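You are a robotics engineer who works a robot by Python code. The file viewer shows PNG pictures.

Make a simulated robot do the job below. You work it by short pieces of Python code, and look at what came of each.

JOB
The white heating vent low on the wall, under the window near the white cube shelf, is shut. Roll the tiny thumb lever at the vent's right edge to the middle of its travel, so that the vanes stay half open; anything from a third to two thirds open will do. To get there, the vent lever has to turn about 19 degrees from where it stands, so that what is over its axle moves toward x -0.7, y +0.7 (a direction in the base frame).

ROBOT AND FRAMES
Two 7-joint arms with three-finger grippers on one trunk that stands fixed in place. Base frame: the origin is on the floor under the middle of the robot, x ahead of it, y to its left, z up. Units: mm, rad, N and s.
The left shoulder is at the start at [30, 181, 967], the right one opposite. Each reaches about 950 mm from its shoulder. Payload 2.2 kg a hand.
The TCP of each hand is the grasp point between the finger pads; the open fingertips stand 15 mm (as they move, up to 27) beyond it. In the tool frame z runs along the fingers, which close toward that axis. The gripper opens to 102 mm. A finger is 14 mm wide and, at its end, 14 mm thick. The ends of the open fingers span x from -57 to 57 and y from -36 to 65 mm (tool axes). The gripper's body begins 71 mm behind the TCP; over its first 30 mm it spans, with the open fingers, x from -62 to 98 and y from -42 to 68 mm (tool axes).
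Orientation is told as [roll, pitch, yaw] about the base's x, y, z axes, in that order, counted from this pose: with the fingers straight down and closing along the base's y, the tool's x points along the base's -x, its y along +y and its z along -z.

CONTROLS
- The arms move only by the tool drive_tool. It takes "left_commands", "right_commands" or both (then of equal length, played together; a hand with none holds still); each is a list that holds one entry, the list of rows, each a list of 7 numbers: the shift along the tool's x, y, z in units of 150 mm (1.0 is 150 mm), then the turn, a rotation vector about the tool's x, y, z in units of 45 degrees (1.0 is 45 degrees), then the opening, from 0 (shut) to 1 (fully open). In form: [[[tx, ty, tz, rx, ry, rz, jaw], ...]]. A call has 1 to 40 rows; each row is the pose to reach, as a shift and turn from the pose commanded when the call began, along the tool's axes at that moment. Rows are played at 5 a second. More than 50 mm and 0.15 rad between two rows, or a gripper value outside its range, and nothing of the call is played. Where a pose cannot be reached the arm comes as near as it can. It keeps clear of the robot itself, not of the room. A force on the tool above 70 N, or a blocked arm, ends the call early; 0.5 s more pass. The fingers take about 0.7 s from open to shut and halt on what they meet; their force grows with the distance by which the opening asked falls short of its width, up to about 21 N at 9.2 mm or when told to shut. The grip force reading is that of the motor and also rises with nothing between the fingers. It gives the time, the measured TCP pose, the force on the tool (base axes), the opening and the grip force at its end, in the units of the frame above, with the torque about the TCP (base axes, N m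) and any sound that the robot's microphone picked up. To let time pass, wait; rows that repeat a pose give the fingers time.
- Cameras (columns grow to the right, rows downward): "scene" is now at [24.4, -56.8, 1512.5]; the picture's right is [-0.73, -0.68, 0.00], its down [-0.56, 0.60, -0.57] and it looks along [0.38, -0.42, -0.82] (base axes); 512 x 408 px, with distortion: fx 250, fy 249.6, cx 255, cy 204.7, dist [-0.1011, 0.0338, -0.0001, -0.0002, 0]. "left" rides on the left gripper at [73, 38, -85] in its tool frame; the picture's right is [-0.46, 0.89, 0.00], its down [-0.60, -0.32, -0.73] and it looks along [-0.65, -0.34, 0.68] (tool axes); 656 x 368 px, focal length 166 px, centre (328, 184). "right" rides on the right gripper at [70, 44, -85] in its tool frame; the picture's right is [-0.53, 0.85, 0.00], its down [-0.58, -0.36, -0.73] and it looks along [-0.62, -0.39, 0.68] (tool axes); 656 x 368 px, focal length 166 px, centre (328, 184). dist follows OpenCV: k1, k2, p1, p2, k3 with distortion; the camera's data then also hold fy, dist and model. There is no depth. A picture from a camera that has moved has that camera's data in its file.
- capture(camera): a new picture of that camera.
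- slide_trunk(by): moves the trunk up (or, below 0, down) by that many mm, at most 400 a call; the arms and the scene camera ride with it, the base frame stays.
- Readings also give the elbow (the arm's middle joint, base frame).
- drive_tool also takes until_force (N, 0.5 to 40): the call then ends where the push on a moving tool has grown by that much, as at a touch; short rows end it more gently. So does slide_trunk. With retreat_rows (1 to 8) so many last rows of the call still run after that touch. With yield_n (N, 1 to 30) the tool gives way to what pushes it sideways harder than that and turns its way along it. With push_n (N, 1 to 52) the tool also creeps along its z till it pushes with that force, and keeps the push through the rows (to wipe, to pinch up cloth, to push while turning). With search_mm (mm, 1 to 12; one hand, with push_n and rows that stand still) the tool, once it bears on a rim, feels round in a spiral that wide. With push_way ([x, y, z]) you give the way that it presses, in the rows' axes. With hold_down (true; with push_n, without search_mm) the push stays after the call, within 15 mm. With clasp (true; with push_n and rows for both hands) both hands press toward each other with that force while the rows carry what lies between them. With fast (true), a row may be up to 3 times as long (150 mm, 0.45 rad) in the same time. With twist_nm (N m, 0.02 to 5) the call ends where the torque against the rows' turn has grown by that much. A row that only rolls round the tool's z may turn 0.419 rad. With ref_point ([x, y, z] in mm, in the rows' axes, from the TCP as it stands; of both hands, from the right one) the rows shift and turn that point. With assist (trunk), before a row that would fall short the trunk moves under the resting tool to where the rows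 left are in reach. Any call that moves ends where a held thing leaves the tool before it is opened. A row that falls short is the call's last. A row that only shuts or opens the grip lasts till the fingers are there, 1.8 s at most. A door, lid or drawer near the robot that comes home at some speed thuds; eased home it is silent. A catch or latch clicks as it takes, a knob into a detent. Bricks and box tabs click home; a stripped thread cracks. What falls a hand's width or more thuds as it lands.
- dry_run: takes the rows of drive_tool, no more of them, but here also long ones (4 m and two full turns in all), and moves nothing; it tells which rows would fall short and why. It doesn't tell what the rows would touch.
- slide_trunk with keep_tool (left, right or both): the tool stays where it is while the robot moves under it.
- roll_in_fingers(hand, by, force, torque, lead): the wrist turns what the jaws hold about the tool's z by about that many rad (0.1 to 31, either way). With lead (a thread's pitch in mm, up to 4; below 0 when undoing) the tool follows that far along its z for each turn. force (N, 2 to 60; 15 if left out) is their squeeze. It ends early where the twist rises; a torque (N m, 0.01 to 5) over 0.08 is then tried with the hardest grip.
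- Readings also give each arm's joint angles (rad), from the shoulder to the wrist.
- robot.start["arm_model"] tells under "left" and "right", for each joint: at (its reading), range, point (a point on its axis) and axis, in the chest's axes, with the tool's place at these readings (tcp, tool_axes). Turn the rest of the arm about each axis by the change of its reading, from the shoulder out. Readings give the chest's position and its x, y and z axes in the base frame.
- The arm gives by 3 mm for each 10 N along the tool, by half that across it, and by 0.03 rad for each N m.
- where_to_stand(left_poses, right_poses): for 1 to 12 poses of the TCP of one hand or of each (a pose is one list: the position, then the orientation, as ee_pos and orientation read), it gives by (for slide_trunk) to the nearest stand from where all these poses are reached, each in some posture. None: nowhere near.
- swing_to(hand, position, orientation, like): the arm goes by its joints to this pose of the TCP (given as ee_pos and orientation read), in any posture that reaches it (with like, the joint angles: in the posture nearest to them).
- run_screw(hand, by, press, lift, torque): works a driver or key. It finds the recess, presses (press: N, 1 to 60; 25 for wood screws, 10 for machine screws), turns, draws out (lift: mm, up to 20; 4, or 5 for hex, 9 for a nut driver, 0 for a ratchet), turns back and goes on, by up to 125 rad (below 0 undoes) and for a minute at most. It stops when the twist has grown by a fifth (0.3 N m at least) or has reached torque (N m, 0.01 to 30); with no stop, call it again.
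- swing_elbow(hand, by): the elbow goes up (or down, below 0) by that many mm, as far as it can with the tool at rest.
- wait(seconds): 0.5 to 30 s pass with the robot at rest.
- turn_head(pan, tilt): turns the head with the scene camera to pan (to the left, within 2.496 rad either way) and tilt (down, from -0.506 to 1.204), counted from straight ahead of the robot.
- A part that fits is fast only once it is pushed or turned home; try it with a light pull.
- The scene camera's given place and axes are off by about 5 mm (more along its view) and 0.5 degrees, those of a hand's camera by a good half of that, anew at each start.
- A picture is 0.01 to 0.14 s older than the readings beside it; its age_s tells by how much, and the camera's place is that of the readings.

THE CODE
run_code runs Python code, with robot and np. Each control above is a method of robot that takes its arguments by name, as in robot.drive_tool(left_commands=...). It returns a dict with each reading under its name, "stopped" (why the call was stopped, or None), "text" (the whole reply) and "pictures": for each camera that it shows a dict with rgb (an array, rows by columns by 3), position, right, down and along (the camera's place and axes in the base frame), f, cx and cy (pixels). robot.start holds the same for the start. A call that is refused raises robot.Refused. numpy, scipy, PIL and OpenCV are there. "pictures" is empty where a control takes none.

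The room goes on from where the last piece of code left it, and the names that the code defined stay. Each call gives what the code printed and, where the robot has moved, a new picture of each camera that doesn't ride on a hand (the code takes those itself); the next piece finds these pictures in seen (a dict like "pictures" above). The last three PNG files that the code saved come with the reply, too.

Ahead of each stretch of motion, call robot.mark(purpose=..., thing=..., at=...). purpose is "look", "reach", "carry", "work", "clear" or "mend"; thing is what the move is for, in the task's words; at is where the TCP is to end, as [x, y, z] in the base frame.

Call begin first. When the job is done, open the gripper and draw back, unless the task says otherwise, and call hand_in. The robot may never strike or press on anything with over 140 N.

Request:
begin()

```text
The code runs in /workdir/runs/start0.
clock: 0.0
left_ee_pos: [417.2, -24.4, 435.0]
left_orientation: [0.0, 0.003, 0.001]
left_wrist_force: [-0.4, 0.3, 0.1]
left_wrist_torque: [0.02, -0.02, 0.0]
left_grip_width: 100.0
left_finger_force: 0.1
left_joint angles: [-0.227, 1.286, 0.4, 1.463, -1.372, 0.347, 1.599]
left_elbow: [379.6, 104.6, 988.4]
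right_ee_pos: [247.7, -338.2, 353.4]
right_orientation: [0.002, 0.002, -0.002]
right_wrist_force: [0.4, 0.9, 0.8]
right_wrist_torque: [-0.04, 0.0, 0.02]
right_grip_width: 99.5
right_finger_force: 0.1
right_joint angles: [0.908, 1.023, 0.641, 1.562, 0.539, -0.421, -1.438]
right_elbow: [241.4, -446.2, 910.9]
trunk travel left (down, up): [-51.0, 489.0]
chest position: [2.8, -2.1, 966.1]
chest axes: [[1.0, 0.0002, -0.0029], [-0.0002, 1.0, 0.0017], [0.0029, -0.0017, 1.0]]
head pan, tilt: [-0.826, 0.965]
at 0 s; pictures: scene
```

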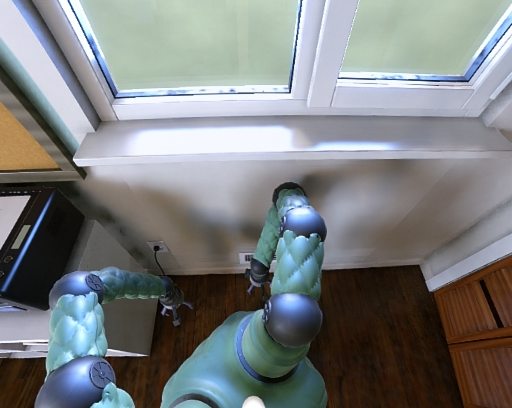

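```python
from PIL import Image
import cv2
print({k:v for k,v in robot.start.items() if k not in('pictures','text')})
def cap(c):
    r=robot.capture(camera=c); return r['pictures'][c]
def save(p,name,box=None,s=1):
    im=Image.fromarray(np.asarray(p['rgb']).astype(np.uint8))
    if box: im=im.crop(box)
    if s!=1: im=im.resize((int(im.width*s),int(im.height*s)),Image.BICUBIC)
    im.save(name)
P0={c:cap(c) for c in('scene','left','right')}
for c in P0: print(c,{k:v for k,v in P0[c].items() if k!='rgb'})
save(P0['scene'],'s.png',(130,170,380,370),4)
save(P0['left'],'l.png',None,2);save(P0['right'],'r.png',None,2)
```

```text
{'stopped': None, 'clock': 0.0, 'left_ee_pos': [417.2, -24.4, 435.0], 'left_orientation': [0.0, 0.003, 0.001], 'left_wrist_force': [-0.4, 0.3, 0.1], 'left_wrist_torque': [0.02, -0.02, 0.0], 'left_grip_width': 100.0, 'left_finger_force': 0.1, 'left_joint angles': [-0.227, 1.286, 0.4, 1.463, -1.372, 0.347, 1.599], 'left_elbow': [379.6, 104.6, 988.4], 'right_ee_pos': [247.7, -338.2, 353.4], 'right_orientation': [0.002, 0.002, -0.002], 'right_wrist_force': [0.4, 0.9, 0.8], 'right_wrist_torque': [-0.04, 0.0, 0.02], 'right_grip_width': 99.5, 'right_finger_force': 0.1, 'right_joint angles': [0.908, 1.023, 0.641, 1.562, 0.539, -0.421, -1.438], 'right_elbow': [241.4, -446.2, 910.9], 'trunk travel left (down, up)': [-51.0, 489.0], 'chest position': [2.8, -2.1, 966.1], 'chest axes': [[1.0, 0.0002, -0.0029], [-0.0002, 1.0, 0.0017], [0.0029, -0.0017, 1.0]], 'head pan, tilt': [-0.826, 0.965], 'arm_model': {'left': {'at': [-0.22637, 1.28666, 0.40055, 1.46276, -1.37131, 0.3475, 1.5989], 'range': [[-2.25147, 2.25147], [-1.46608, 2.05949], [-0.45379, 1.65806], [0.03491, 2.56563], [-2.86234, 2.86234], [-2.00713, 2.00713], [-3.00197, 3.00197]], 'point': [[27.7, 125.2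, -156.1], [27.2, 182.9, 1.1], [202.1, 163.1, 64.8], [379.2, 104.4, 23.5], [415.6, 58.3, -77.7], [414.4, -22.2, -298.4], [414.7, -22.4, -368.4]], 'axis': [[-0.0027, 0.3445, 0.9388], [0.2254, 0.9148, -0.335], [0.2254, 0.9148, -0.335], [0.2254, 0.9148, -0.335], [0.0053, 0.3427, 0.9394], [0.9996, -0.028, 0.0045], [-0.0045, 0.0025, 1.0]], 'slides': [False, False, False, False, False, False, False], 'tcp': [415.4, -22.8, -526.9], 'tool_axes': [[-1.0, -0.0001, -0.0045], [-0.0001, 1.0, -0.0025], [0.0045, -0.0025, -1.0]]}, 'right': {'at': [0.90757, 1.02329, 0.64054, 1.56277, 0.53983, -0.42097, -1.43867], 'range': [[-2.25147, 2.25147], [-1.46608, 2.05949], [-0.45379, 1.65806], [0.03491, 2.56563], [-2.86234, 2.86234], [-2.00713, 2.00713], [-3.00197, 3.00197]], 'point': [[27.7, -122.4, -155.7], [27.2, -179.6, 1.7], [125.5, -331.3, 50.6], [238.4, -447.8, -50.2], [256.2, -430.2, -164.4], [244.6, -335.5, -379.2], [244.9, -335.7, -449.2]], 'axis': [[0.0027, 0.3413, -0.94], [0.7874, 0.5787, 0.2124], [0.7874, 0.5787, 0.2124], [0.7874, 0.5787, 0.2124], [-0.0496, 0.403, -0.9139], [0.9913, 0.132, 0.0044], [0.0047, -0.0023, -1.0]], 'slides': [False, False, False, False, False, False, False], 'tcp': [245.7, -336.1, -607.7], 'tool_axes': [[-1.0, -0.0002, -0.0047], [-0.0002, 1.0, -0.0023], [0.0047, -0.0023, -1.0]]}}}
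scene {'position': array([  24.4,  -56.8, 1512.5]), 'right': array([-0.735 , -0.6781,  0.001 ]), 'down': array([-0.5589,  0.6049, -0.5673]), 'along': array([ 0.3841, -0.4175, -0.8235]), 'f': 250.0, 'cx': 255.0, 'cy': 204.7, 'fy': 249.6, 'dist': array([-1.011e-01,  3.380e-02, -1.000e-04, -2.000e-04,  0.000e+00]), 'model': 'radial', 'age_s': 0.034}
left {'position': array([344.9,  13.9, 519.6]), 'right': array([0.4648, 0.8854, 0.0028]), 'down': array([ 0.6052, -0.32  ,  0.7289]), 'along': array([ 0.6462, -0.3371, -0.6846]), 'f': 166.5, 'cx': 328.0, 'cy': 184.0, 'age_s': 0.039}
right {'position': array([ 177.8, -293.7,  438.8]), 'right': array([ 5.338e-01,  8.457e-01, -1.000e-04]), 'down': array([ 0.5769, -0.3641,  0.7312]), 'along': array([ 0.6184, -0.3903, -0.6822]), 'f': 166.5, 'cx': 328.0, 'cy': 184.0, 'age_s': 0.031}
at 0 s; pictures: s.png, l.png, r.png
```

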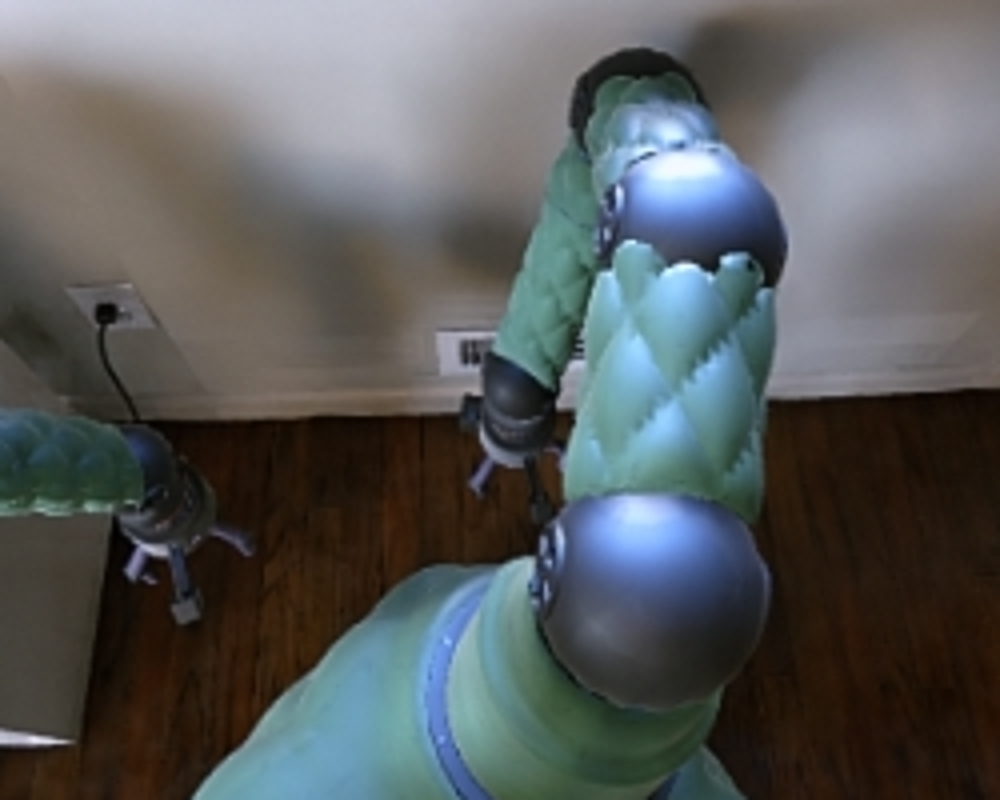

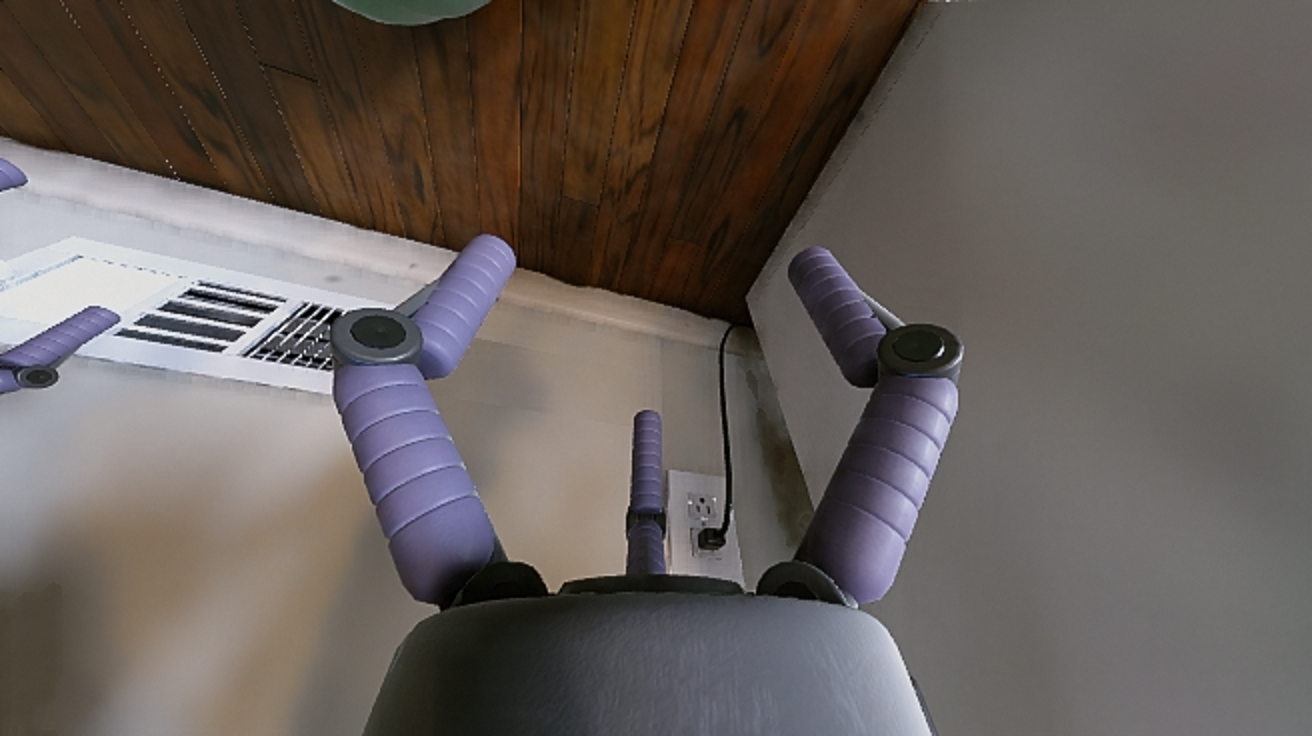

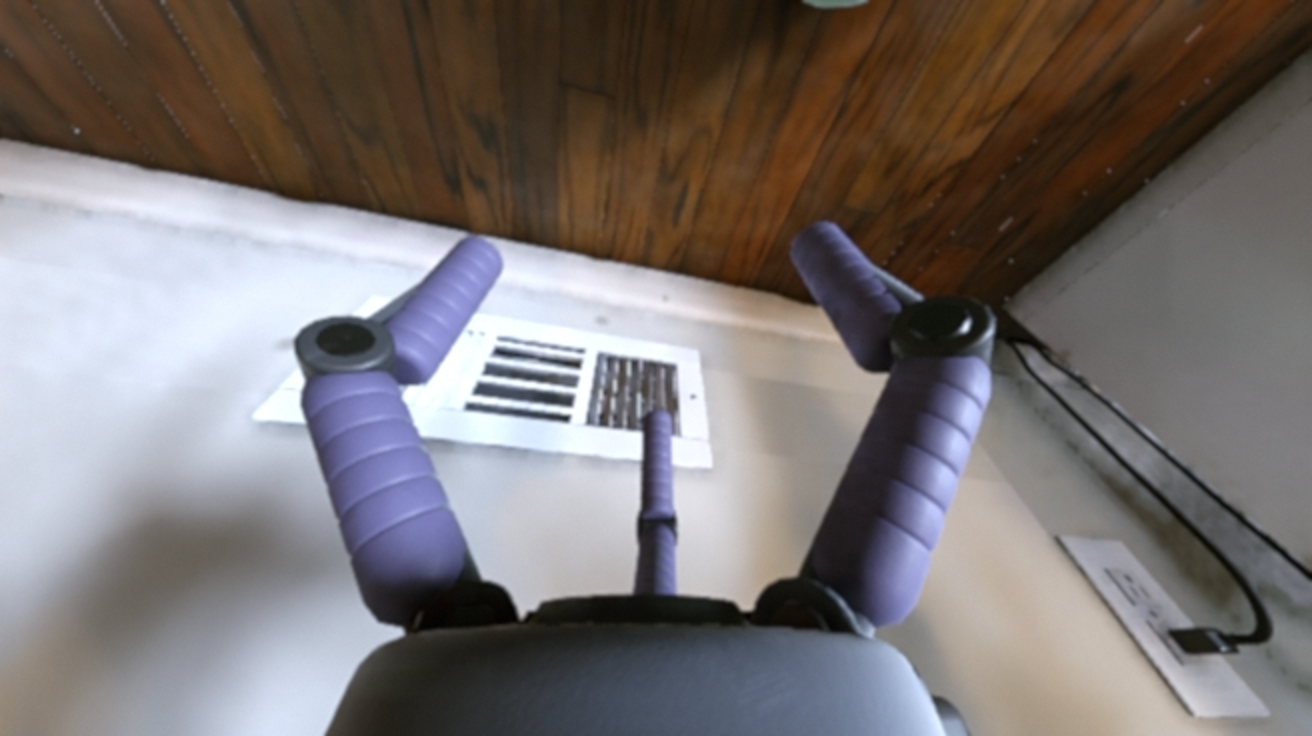

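```python
from scipy.spatial.transform import Rotation as Rot
def ray(p,u,v):
    if 'dist' in p:
        K=np.array([[p['f'],0,p['cx']],[0,p['fy'],p['cy']],[0,0,1]])
        x,y=cv2.undistortPoints(np.array([[[u,v]]],float),K,np.array(p['dist']))[0,0]
    else: x,y=(u-p['cx'])/p['f'],(v-p['cy'])/p['f']
    d=x*np.array(p['right'])+y*np.array(p['down'])+np.array(p['along'])
    return np.array(p['position'],float),d/np.linalg.norm(d)
def hit(p,u,v,n,c):
    o,d=ray(p,u,v); n=np.array(n,float); return o+d*(c-o@n)/(d@n)
def tri(rs):
    A=np.zeros((3,3));b=np.zeros(3)
    for o,d in rs:
        M=np.eye(3)-np.outer(d,d);A+=M;b+=M@o
    x=np.linalg.solve(A,b)
    return x,[round(float(np.linalg.norm(np.cross(x-o,d))),1) for o,d in rs]
def proj(p,X):
    d=np.array(X)-p['position'];z=d@p['along']
    return p['cx']+p['f']*(d@p['right'])/z,p['cy']+p['f']*(d@p['down'])/z
np.set_printoptions(precision=3,suppress=True)
print('floor')
for u,v in[(0,140),(300,200),(600,258),(800,300)]: print(hit(P0['right'],u/2,v/2,[0,0,1],0))
for u,v in[(0,137),(400,238),(700,310)]: print(hit(P0['left'],u/2,v/2,[0,0,1],0))
for u,v in[(200,421),(450,416),(800,399),(990,390)]: print(hit(P0['scene'],130+u/4,170+v/4,[0,0,1],0))
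print('TL',tri([ray(P0['right'],712/2,467/2),ray(P0['scene'],130+436/4,170+331/4)]))
print('BL',tri([ray(P0['right'],699/2,350/2),ray(P0['scene'],130+441/4,170+375/4)]))
print('BR',tri([ray(P0['right'],373/2,296/2),ray(P0['left'],72/2,237/2)]))
print('mid grille corner',tri([ray(P0['right'],571/2,422/2),ray(P0['left'],222/2,353/2)]))
print('mid grille corner',tri([ray(P0['right'],465/2,410/2),ray(P0['left'],113/2,335/2)]))
print('mid grille corner',tri([ray(P0['right'],497/2,336/2),ray(P0['left'],198/2,280/2)]))
save(P0['left'],'l.png',(0,90,200,220),6);save(P0['right'],'r.png',(110,120,370,250),5)
```

```text
floor
[-129.476 -964.16     0.   ]
[  76.212 -757.44     0.   ]
[ 338.392 -489.532    0.   ]
[ 563.763 -267.443    0.   ]
[  45.387 -794.052    0.   ]
[ 373.045 -463.725    0.   ]
[730.639 -91.389   0.   ]
[ 710.47  -113.148    0.   ]
[ 431.966 -386.34     0.   ]
[  43.114 -777.807    0.   ]
[-181.193 -997.046    0.   ]
TL (array([ 443.804, -396.116,  298.252]), [5.0, 5.0])
BL (array([ 443.636, -394.335,  146.559]), [5.1, 5.1])
BR (array([ 192.152, -644.163,  154.28 ]), [1.3, 1.3])
mid grille corner (array([ 349.148, -491.692,  271.932]), [0.7, 0.7])
mid grille corner (array([ 288.515, -558.421,  269.905]), [0.6, 0.6])
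mid grille corner (array([ 285.278, -558.433,  176.525]), [0.1, 0.1])
at 0 s; pictures: l.png, r.png
```

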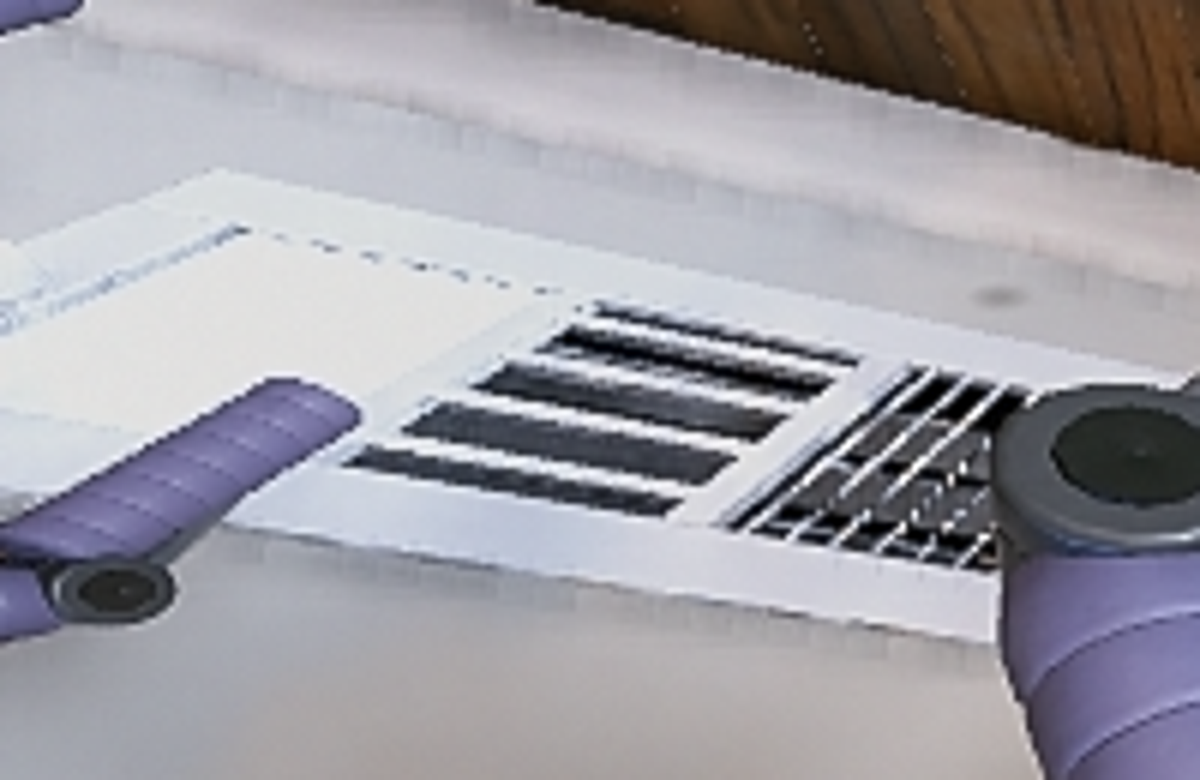

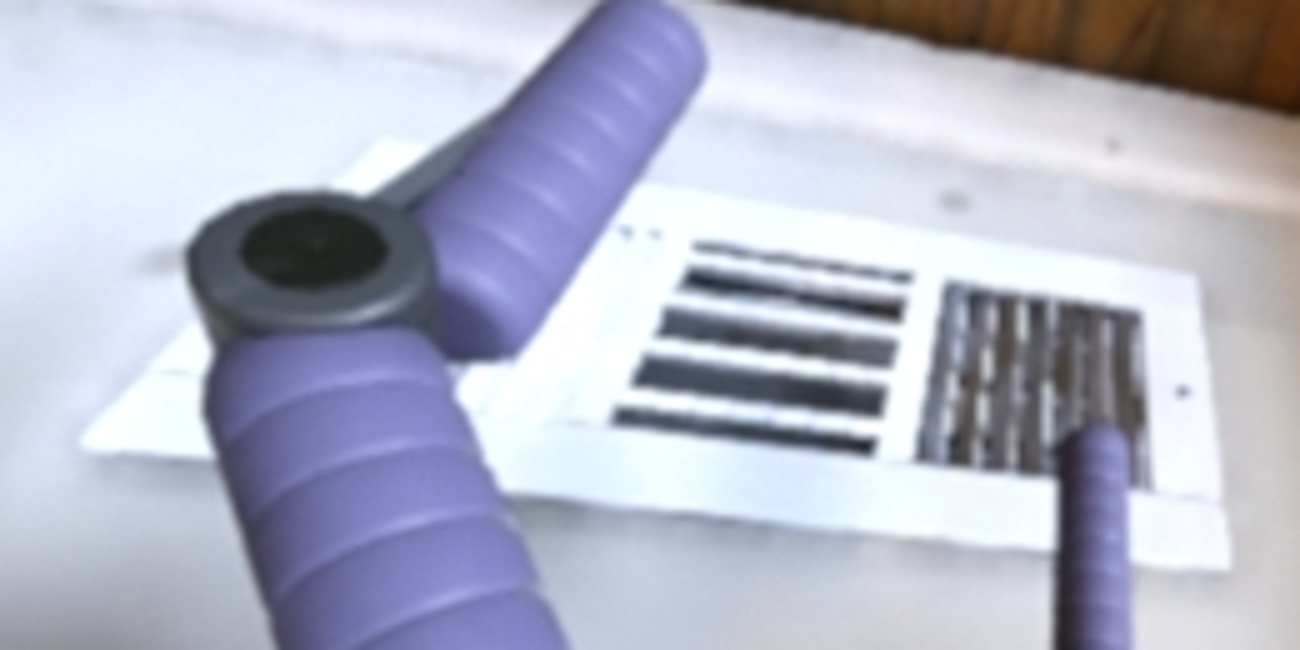

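```python
R0=np.diag([-1.,1,-1])
def Rof(o): return Rot.from_euler('xyz',o).as_matrix()@R0
def oOf(R): return Rot.from_matrix(R@R0.T).as_euler('xyz')
n=np.array([1,-1,0])/2**.5; rt=np.array([-1,-1,0])/2**.5; up=np.array([0,0,1.])
W=np.array([rt,n,up])   # wall coords: right, into wall, up
def B(r_,n_,z_): return W.T@np.array([r_,n_,z_],float)
def Rt(t,roll=0,yaw=0):
    t=np.radians(t); z=n*np.cos(t)-up*np.sin(t); x=rt; y=np.cross(z,x)
    return Rot.from_rotvec(up*np.radians(yaw)).as_matrix()@np.array([x,y,z]).T@Rot.from_euler('z',roll,degrees=True).as_matrix()
cmd={'p':np.array(robot.start['right_ee_pos']),'R':Rof(robot.start['right_orientation']),'j':1.0}
def rows_to(p,R,j,N,ease=True):
    dp=cmd['R'].T@(np.array(p)-cmd['p']); rv=Rot.from_matrix(cmd['R'].T@R).as_rotvec()
    out=[]
    for i in range(1,N+1):
        s=i/N
        if ease: s=s*s*(3-2*s)
        out.append([*map(float,dp*s/150),*map(float,rv*s/(np.pi/4)),float(np.clip(cmd['j']+(j-cmd['j'])*s,0,1))])
    return out
for X in([443.8,-396.1,298],[192.15,-644.2,154],[349.1,-491.7,272],[288.5,-558.4,270],cmd['p'],robot.start['right_elbow']): print(W@np.array(X))
for u,v in[(712,467),(699,350),(252,418),(373,296),(693,397)]: print('corner',W@hit(P0['right'],u/2,v/2,n,596))
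for t in(10,20,30,40):
    for pos in (B(300,505,260),B(300,565,235)):
        r=robot.dry_run(right_commands=[rows_to(pos,Rt(t),0,14)])
        print(t,pos,r['text'])
save(P0['scene'],'s.png',None,2.5)
```

```text
[-33.729 593.899 298.   ]
[319.648 591.389 154.   ]
[100.833 594.535 272.   ]
[190.848 598.849 270.   ]
[ 63.993 414.294 353.4  ]
[144.815 486.207 910.9  ]
corner [-29.237 596.    299.136]
corner [-31.016 596.    146.686]
corner [324.826 596.    299.744]
corner [324.918 596.    147.267]
corner [-17.494 596.    221.275]
10 [ 144.957 -569.221  260.   ] every row is in reach
10 [ 187.383 -611.647  235.   ] right hand would fall short: row 13, 14 (row 13: joint 2 at its end (1 is at the shoulder); short by 14.0 mm and 0.07 rad; the last pose is in reach with the trunk moved by -50.0 mm; with assist the robot looks for a place from which the rows are in reach)
20 [ 144.957 -569.221  260.   ] every row is in reach
20 [ 187.383 -611.647  235.   ] every row is in reach
30 [ 144.957 -569.221  260.   ] every row is in reach
30 [ 187.383 -611.647  235.   ] every row is in reach
40 [ 144.957 -569.221  260.   ] every row is in reach
40 [ 187.383 -611.647  235.   ] every row is in reach
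at 0 s; pictures: scene, s.png
```

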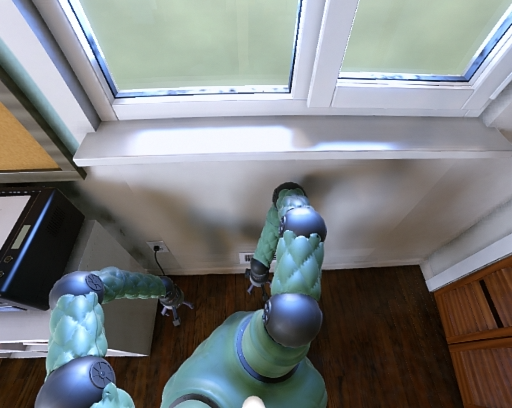

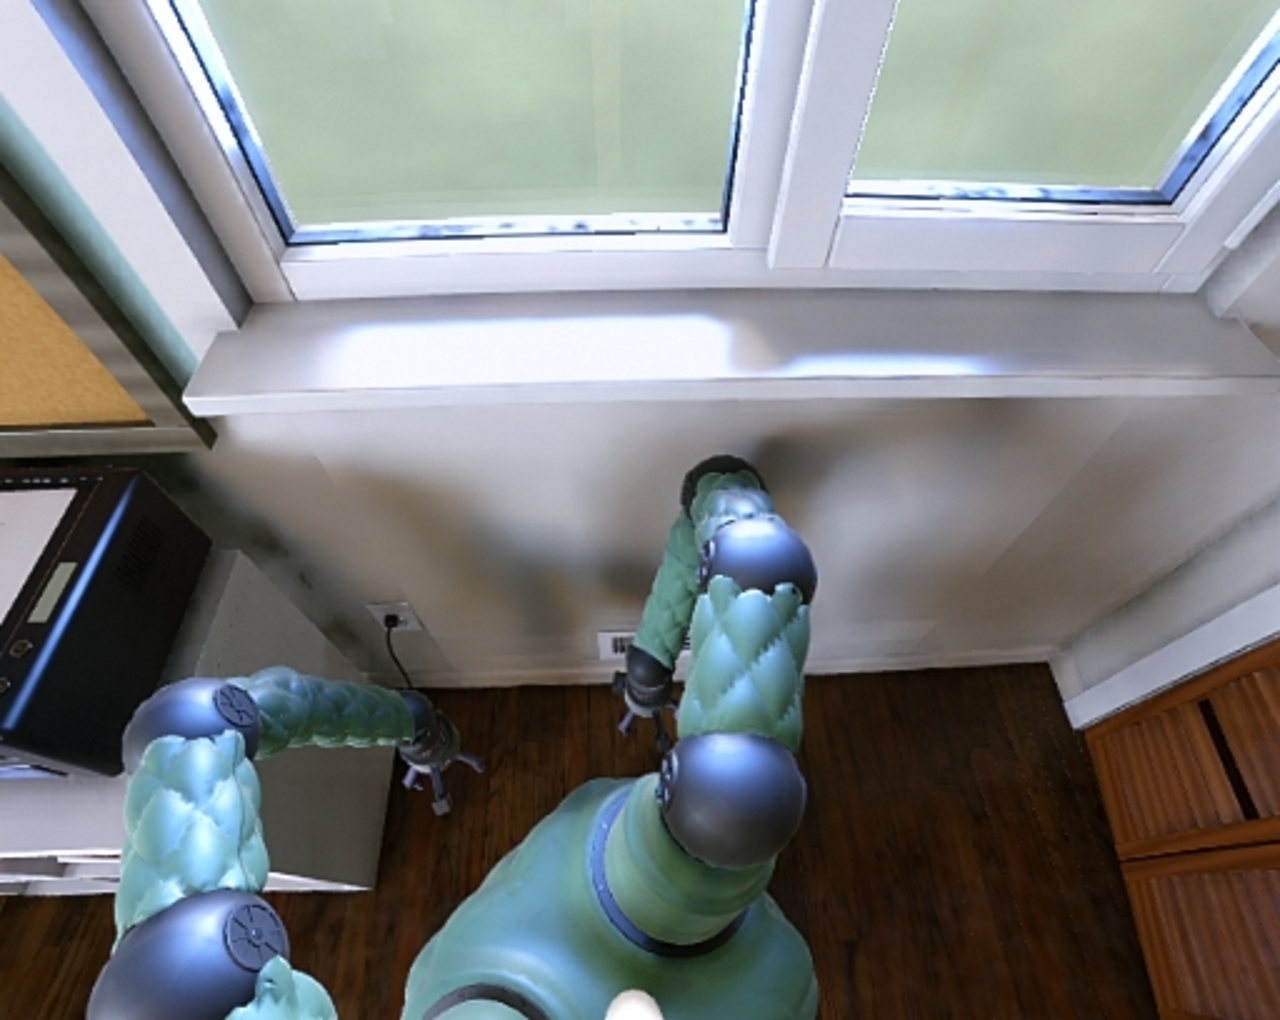

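```python
def go(p,R,j,N,ease=True,**kw):
    r=robot.drive_tool(right_commands=[rows_to(p,R,j,N,ease)],**kw)
    if r['stopped']: cmd.update(p=np.array(r['right_ee_pos']),R=Rof(r['right_orientation']),j=j)
    else: cmd.update(p=np.array(p,float),R=R,j=j)
    print(r['text']); print('wall coords',W@np.array(r['right_ee_pos']),'F',W@np.array(r['right_wrist_force']))
    return r
tgt=B(302,510,270)
robot.mark(purpose='reach',thing='vent thumb lever',at=tgt.tolist())
r=go(tgt,Rt(25),0,16)
P1={c:cap(c) for c in('scene','left','right')}
print({k:v for k,v in P1['right'].items() if k!='rgb'})
save(P1['right'],'r.png',None,2); save(P1['scene'],'s.png',(220,220,340,310),8); save(P1['left'],'l.png',(0,80,200,220),5)
```

```text
clock: 4.4
left_ee_pos: [417.1, -24.2, 434.6]
left_orientation: [0.002, 0.003, 0.001]
left_wrist_force: [-0.8, 0.2, -0.2]
left_wrist_torque: [-0.03, -0.04, -0.01]
left_grip_width: 100.0
left_finger_force: 0.2
left_joint angles: [-0.225, 1.292, 0.396, 1.463, -1.365, 0.349, 1.59]
left_elbow: [383.2, 105.5, 988.0]
right_ee_pos: [148.2, -573.6, 271.7]
right_orientation: [-1.134, 0.003, 0.786]
right_wrist_force: [0.5, 1.1, 0.8]
right_wrist_torque: [0.02, -0.03, 0.0]
right_grip_width: 0.1
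right_finger_force: 20.8
right_joint angles: [1.637, 1.642, 0.506, 0.773, -0.817, -1.243, -1.66]
right_elbow: [10.4, -431.1, 717.5]
right joints allow a turn about the tool's z of: [4.712, -1.396]
trunk travel left (down, up): [-51.0, 489.0]
chest position: [2.8, -1.5, 964.8]
chest axes: [[1.0, 0.0, -0.002], [0.0, 1.0, 0.002], [0.002, -0.002, 1.0]]
head pan, tilt: [-0.826, 0.965]
wall coords [300.803 510.39  271.7  ] F [-1.131 -0.424  0.8  ]
{'position': array([  31.9, -556.4,  267.7]), 'right': array([ 0.124,  0.628, -0.768]), 'down': array([0.049, 0.769, 0.637]), 'along': array([ 0.991, -0.116,  0.065]), 'f': 166.5, 'cx': 328.0, 'cy': 184.0, 'age_s': 0.037}
at 4 s; pictures: scene, r.png, s.png, l.png
```

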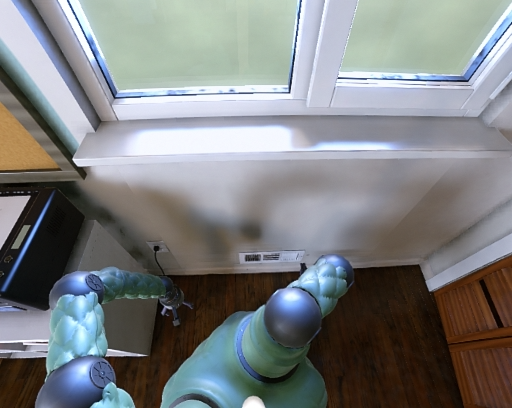

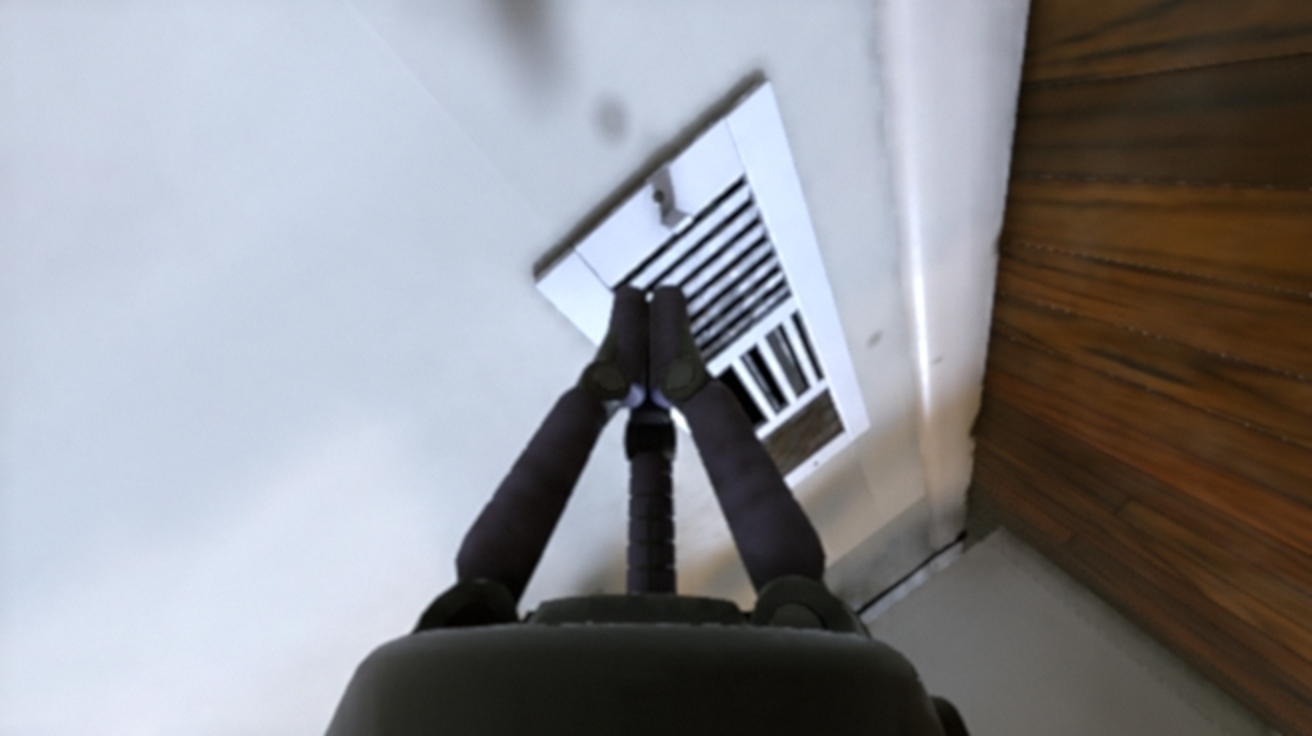

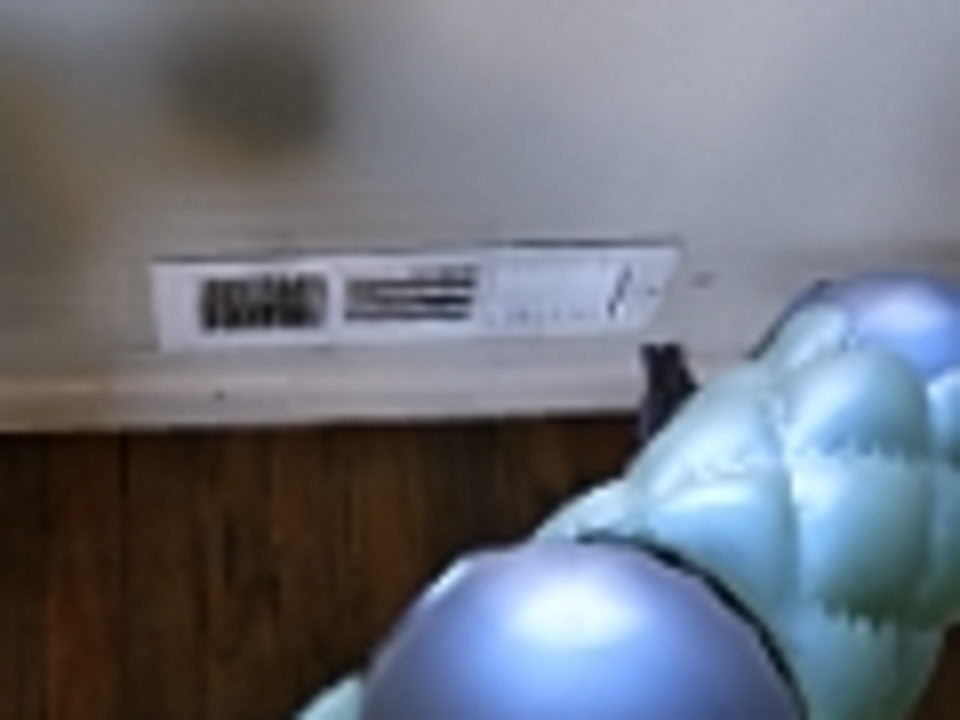

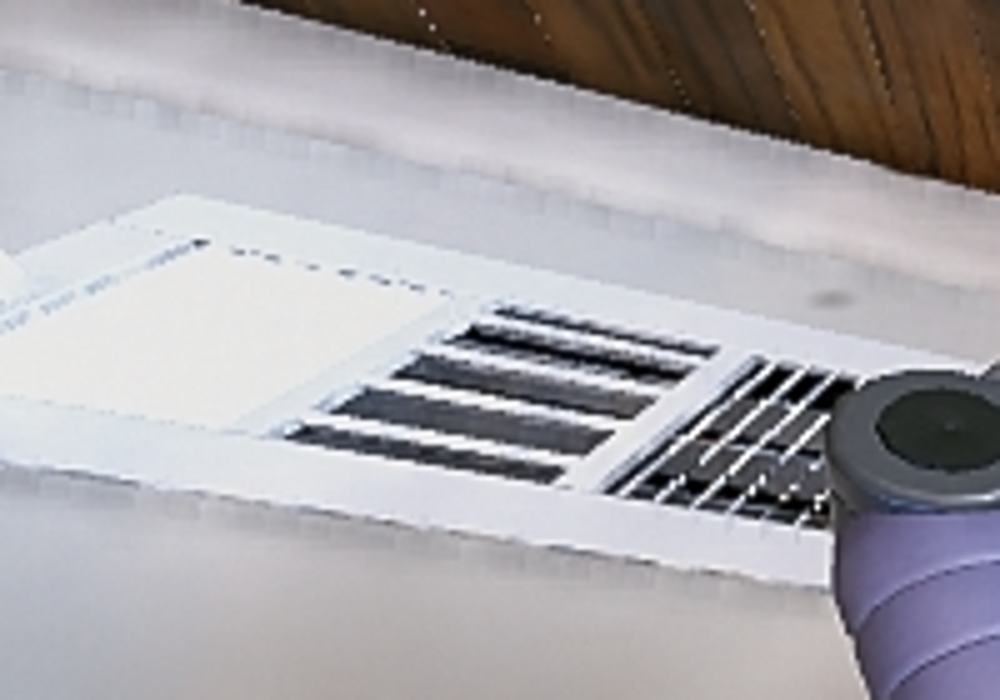

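```python
def capavg(c,k=8):
    ps=[cap(c) for _ in range(k)]
    p=dict(ps[-1]); p['rgb']=np.mean([np.asarray(q['rgb'],float) for q in ps],0); return p
A1=capavg('right')
save(A1,'r.png',(300,65,380,135),14)
def rect(p,name,r0,r1,z0,z1,nn=596,s=10,gamma=1,plane='wall',rr=None,grid=10):
    a,b=np.meshgrid(np.arange(r0,r1,1/s),np.arange(z1,z0,-1/s))
    if plane=='wall': X=a[...,None]*rt+nn*n+b[...,None]*up
    else: X=rr*rt+a[...,None]*n+b[...,None]*up
    u,v=proj(p,X)
    im=cv2.remap(np.asarray(p['rgb'],np.float32),u.astype(np.float32),v.astype(np.float32),cv2.INTER_CUBIC)
    im=(255*(np.clip(im,0,255)/255)**gamma).astype(np.uint8).copy()
    for g in range(int(np.ceil(r0/grid))*grid,int(r1),grid):
        x=int((g-r0)*s); cv2.line(im,(x,0),(x,12),(255,0,0),1); cv2.putText(im,str(g),(x+2,24),0,.4,(255,0,0),1)
        for h in range(int(np.ceil(z0/grid))*grid,int(z1),grid): cv2.circle(im,(x,int((z1-h)*s)),1,(255,0,0),-1)
    for g in range(int(np.ceil(z0/grid))*grid,int(z1),grid):
        y=int((z1-g)*s); cv2.line(im,(0,y),(12,y),(255,0,0),1); cv2.putText(im,str(g),(14,y+4),0,.4,(255,0,0),1)
    Image.fromarray(im).save(name); return im
rect(A1,'w.png',190,350,135,310,s=6)
rect(A1,'w2.png',260,340,190,260,s=14,gamma=2);
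```

```text
at 4 s; pictures: r.png, w.png, w2.png
```

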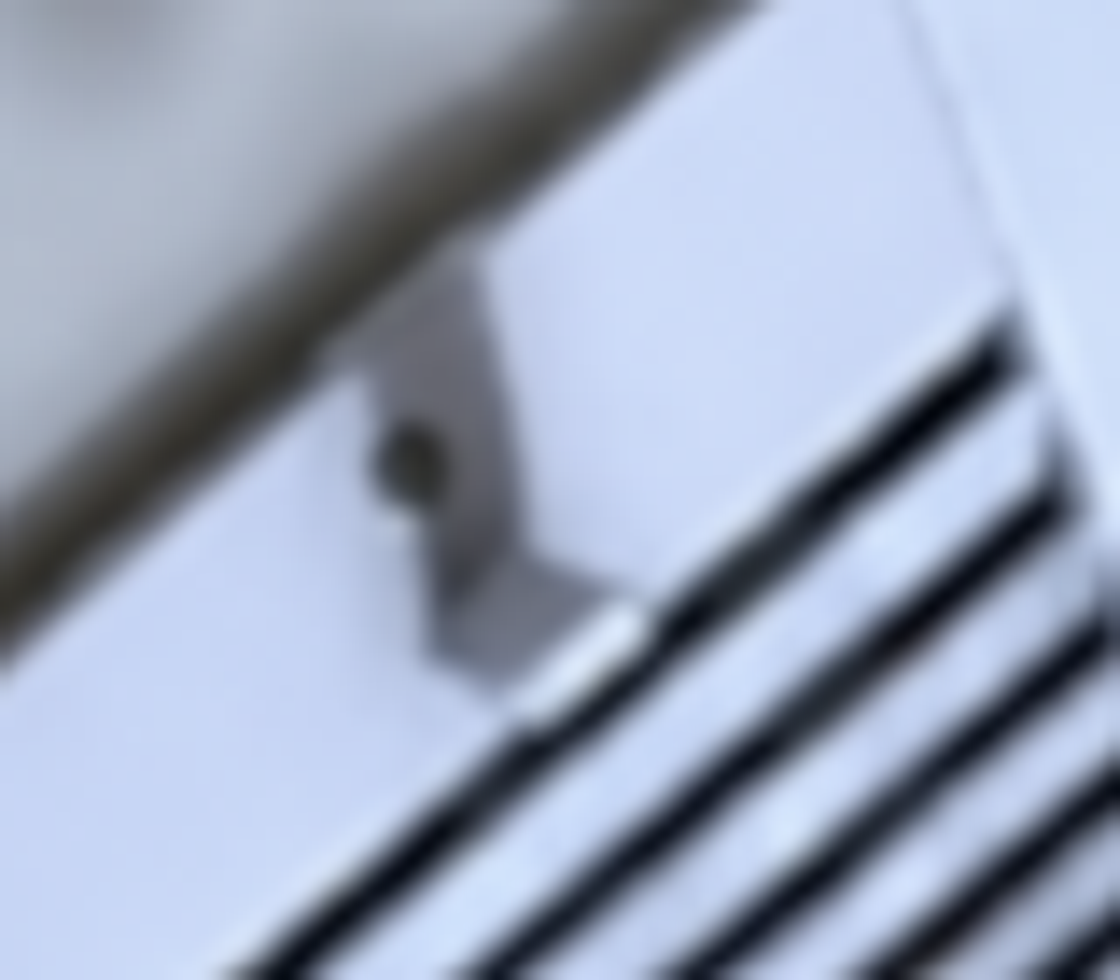

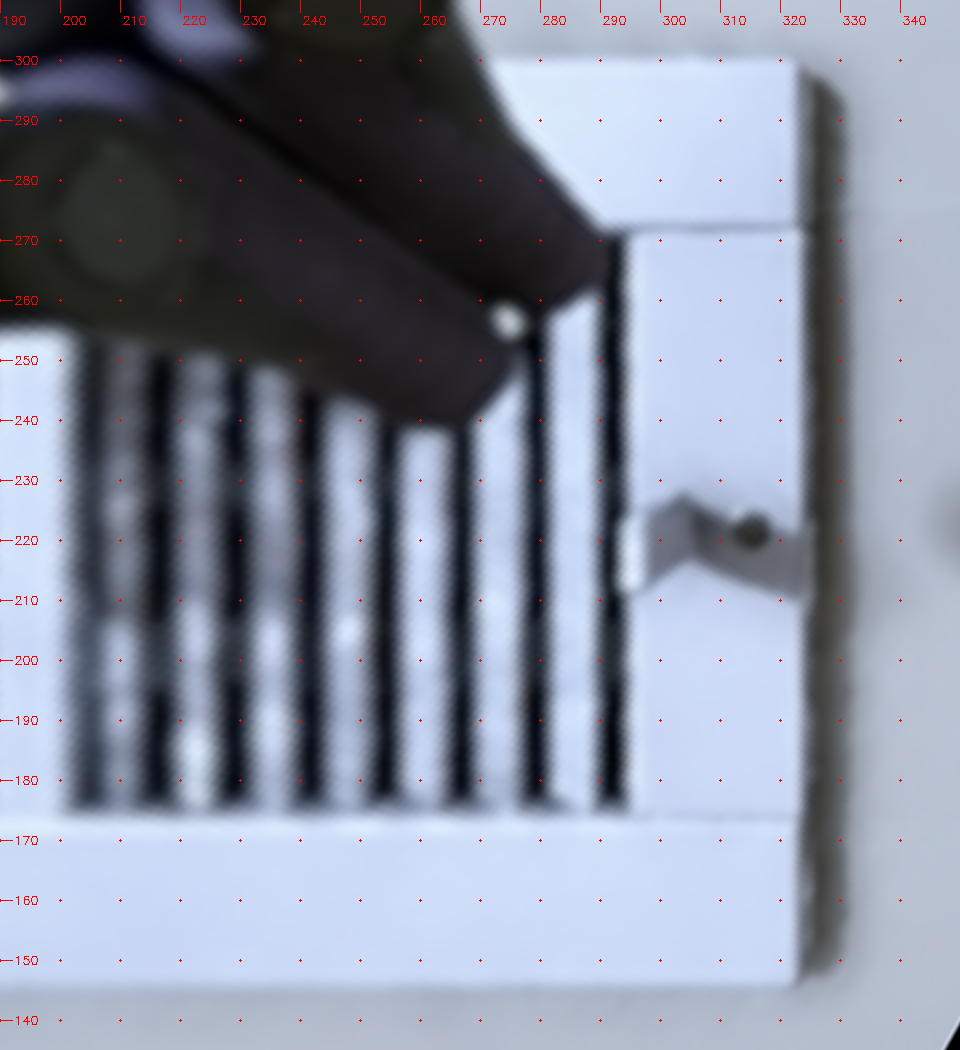

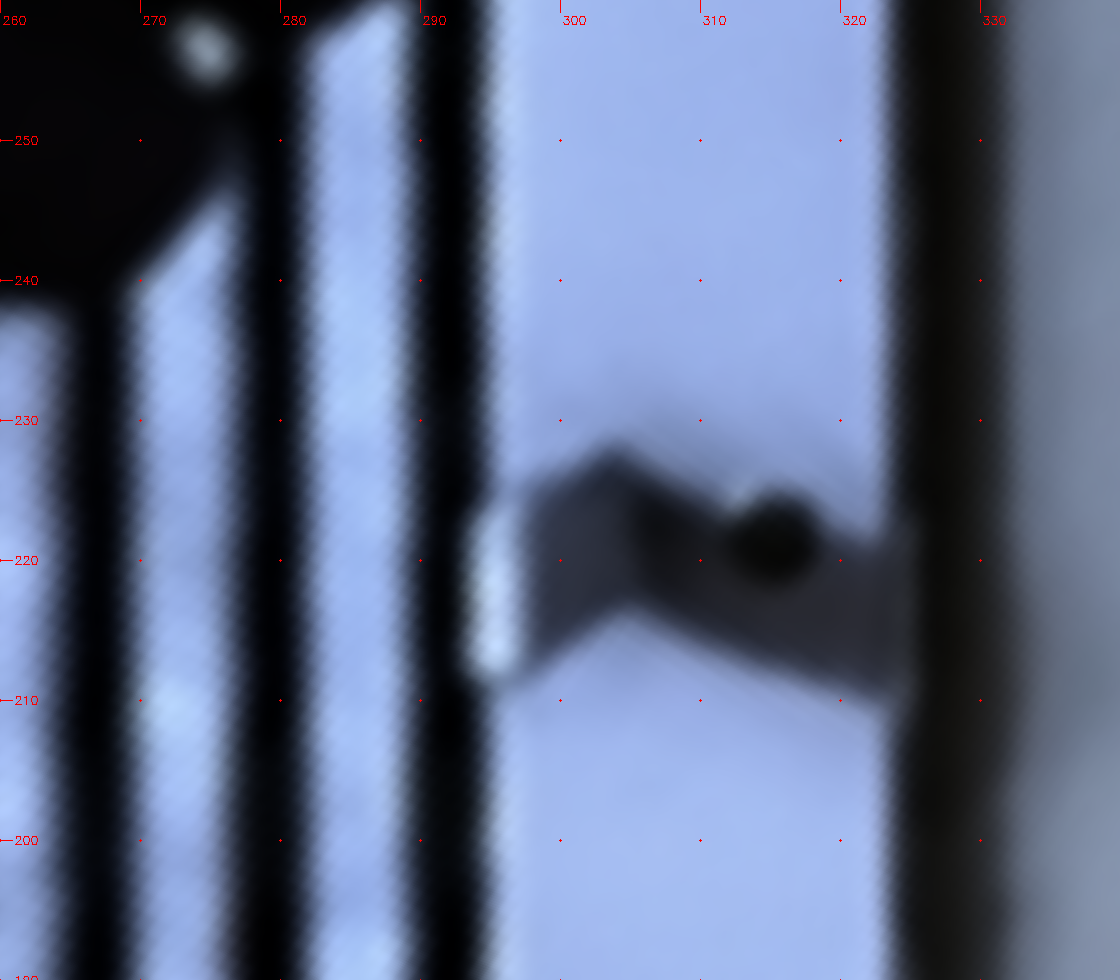

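```python
rect(A1,'w.png',555,610,200,245,s=20,plane='side',rr=305,gamma=1.5,grid=5)
pT=np.array(r['right_ee_pos']);RT=Rof(r['right_orientation'])
im=(255*(np.clip(A1['rgb'],0,255)/255)**0.5).astype(np.uint8)
box=(285,130,365,215);s=12
big=cv2.resize(im[box[1]:box[3],box[0]:box[2]],None,fx=s,fy=s,interpolation=cv2.INTER_CUBIC)
for zz in(0,10,15,20,25):
    for a in(90,-30):
        c=np.array([np.cos(np.radians(a)),np.sin(np.radians(a))])*8.8
        pts=[proj(A1,pT+RT@np.array([c[0]+7*np.cos(t),c[1]+7*np.sin(t),zz])) for t in np.linspace(0,6.283,30)]
        pts=((np.array(pts)-box[:2])*s).astype(np.int32)
        cv2.polylines(big,[pts],False,(255,255-zz*10,0),1)
        cv2.putText(big,str(zz),tuple(map(int,pts[pts[:,0].argmax()])),0,.5,(0,255,0),1)
Image.fromarray(big).save('f.png')
S1=capavg('scene');L1=capavg('left')
save(S1,'s.png',(280,240,320,280),24)
# triangulate plate features between the right hand's two views
print('TR',[ (W@x,e) for x,e in [tri([ray(P0['right'],252/2,418/2),ray(A1,535/2,286/2)])]])
print('BR',[ (W@x,e) for x,e in [tri([ray(P0['right'],373/2,296/2),ray(A1,770/2,81/2)])]])
print('BL',[ (W@x,e) for x,e in [tri([ray(P0['right'],699/2,350/2),ray(A1,869/2,428/2)])]])
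print('Lscrew',[ (W@x,e) for x,e in [tri([ray(P0['right'],693/2,397/2),ray(A1,815.5/2,464/2)])]])
print(W@A1['position'])
```

```text
TR [(array([322.663, 593.994, 300.308]), [0.6, 0.6])]
BR [(array([322.684, 593.244, 148.691]), [1.2, 1.2])]
BL [(array([-29.296, 591.06 , 150.924]), [0.9, 0.9])]
Lscrew [(array([-15.951, 590.158, 224.322]), [1.4, 1.4])]
[370.878 415.991 267.7  ]
at 4 s; pictures: w.png, f.png, s.png
```

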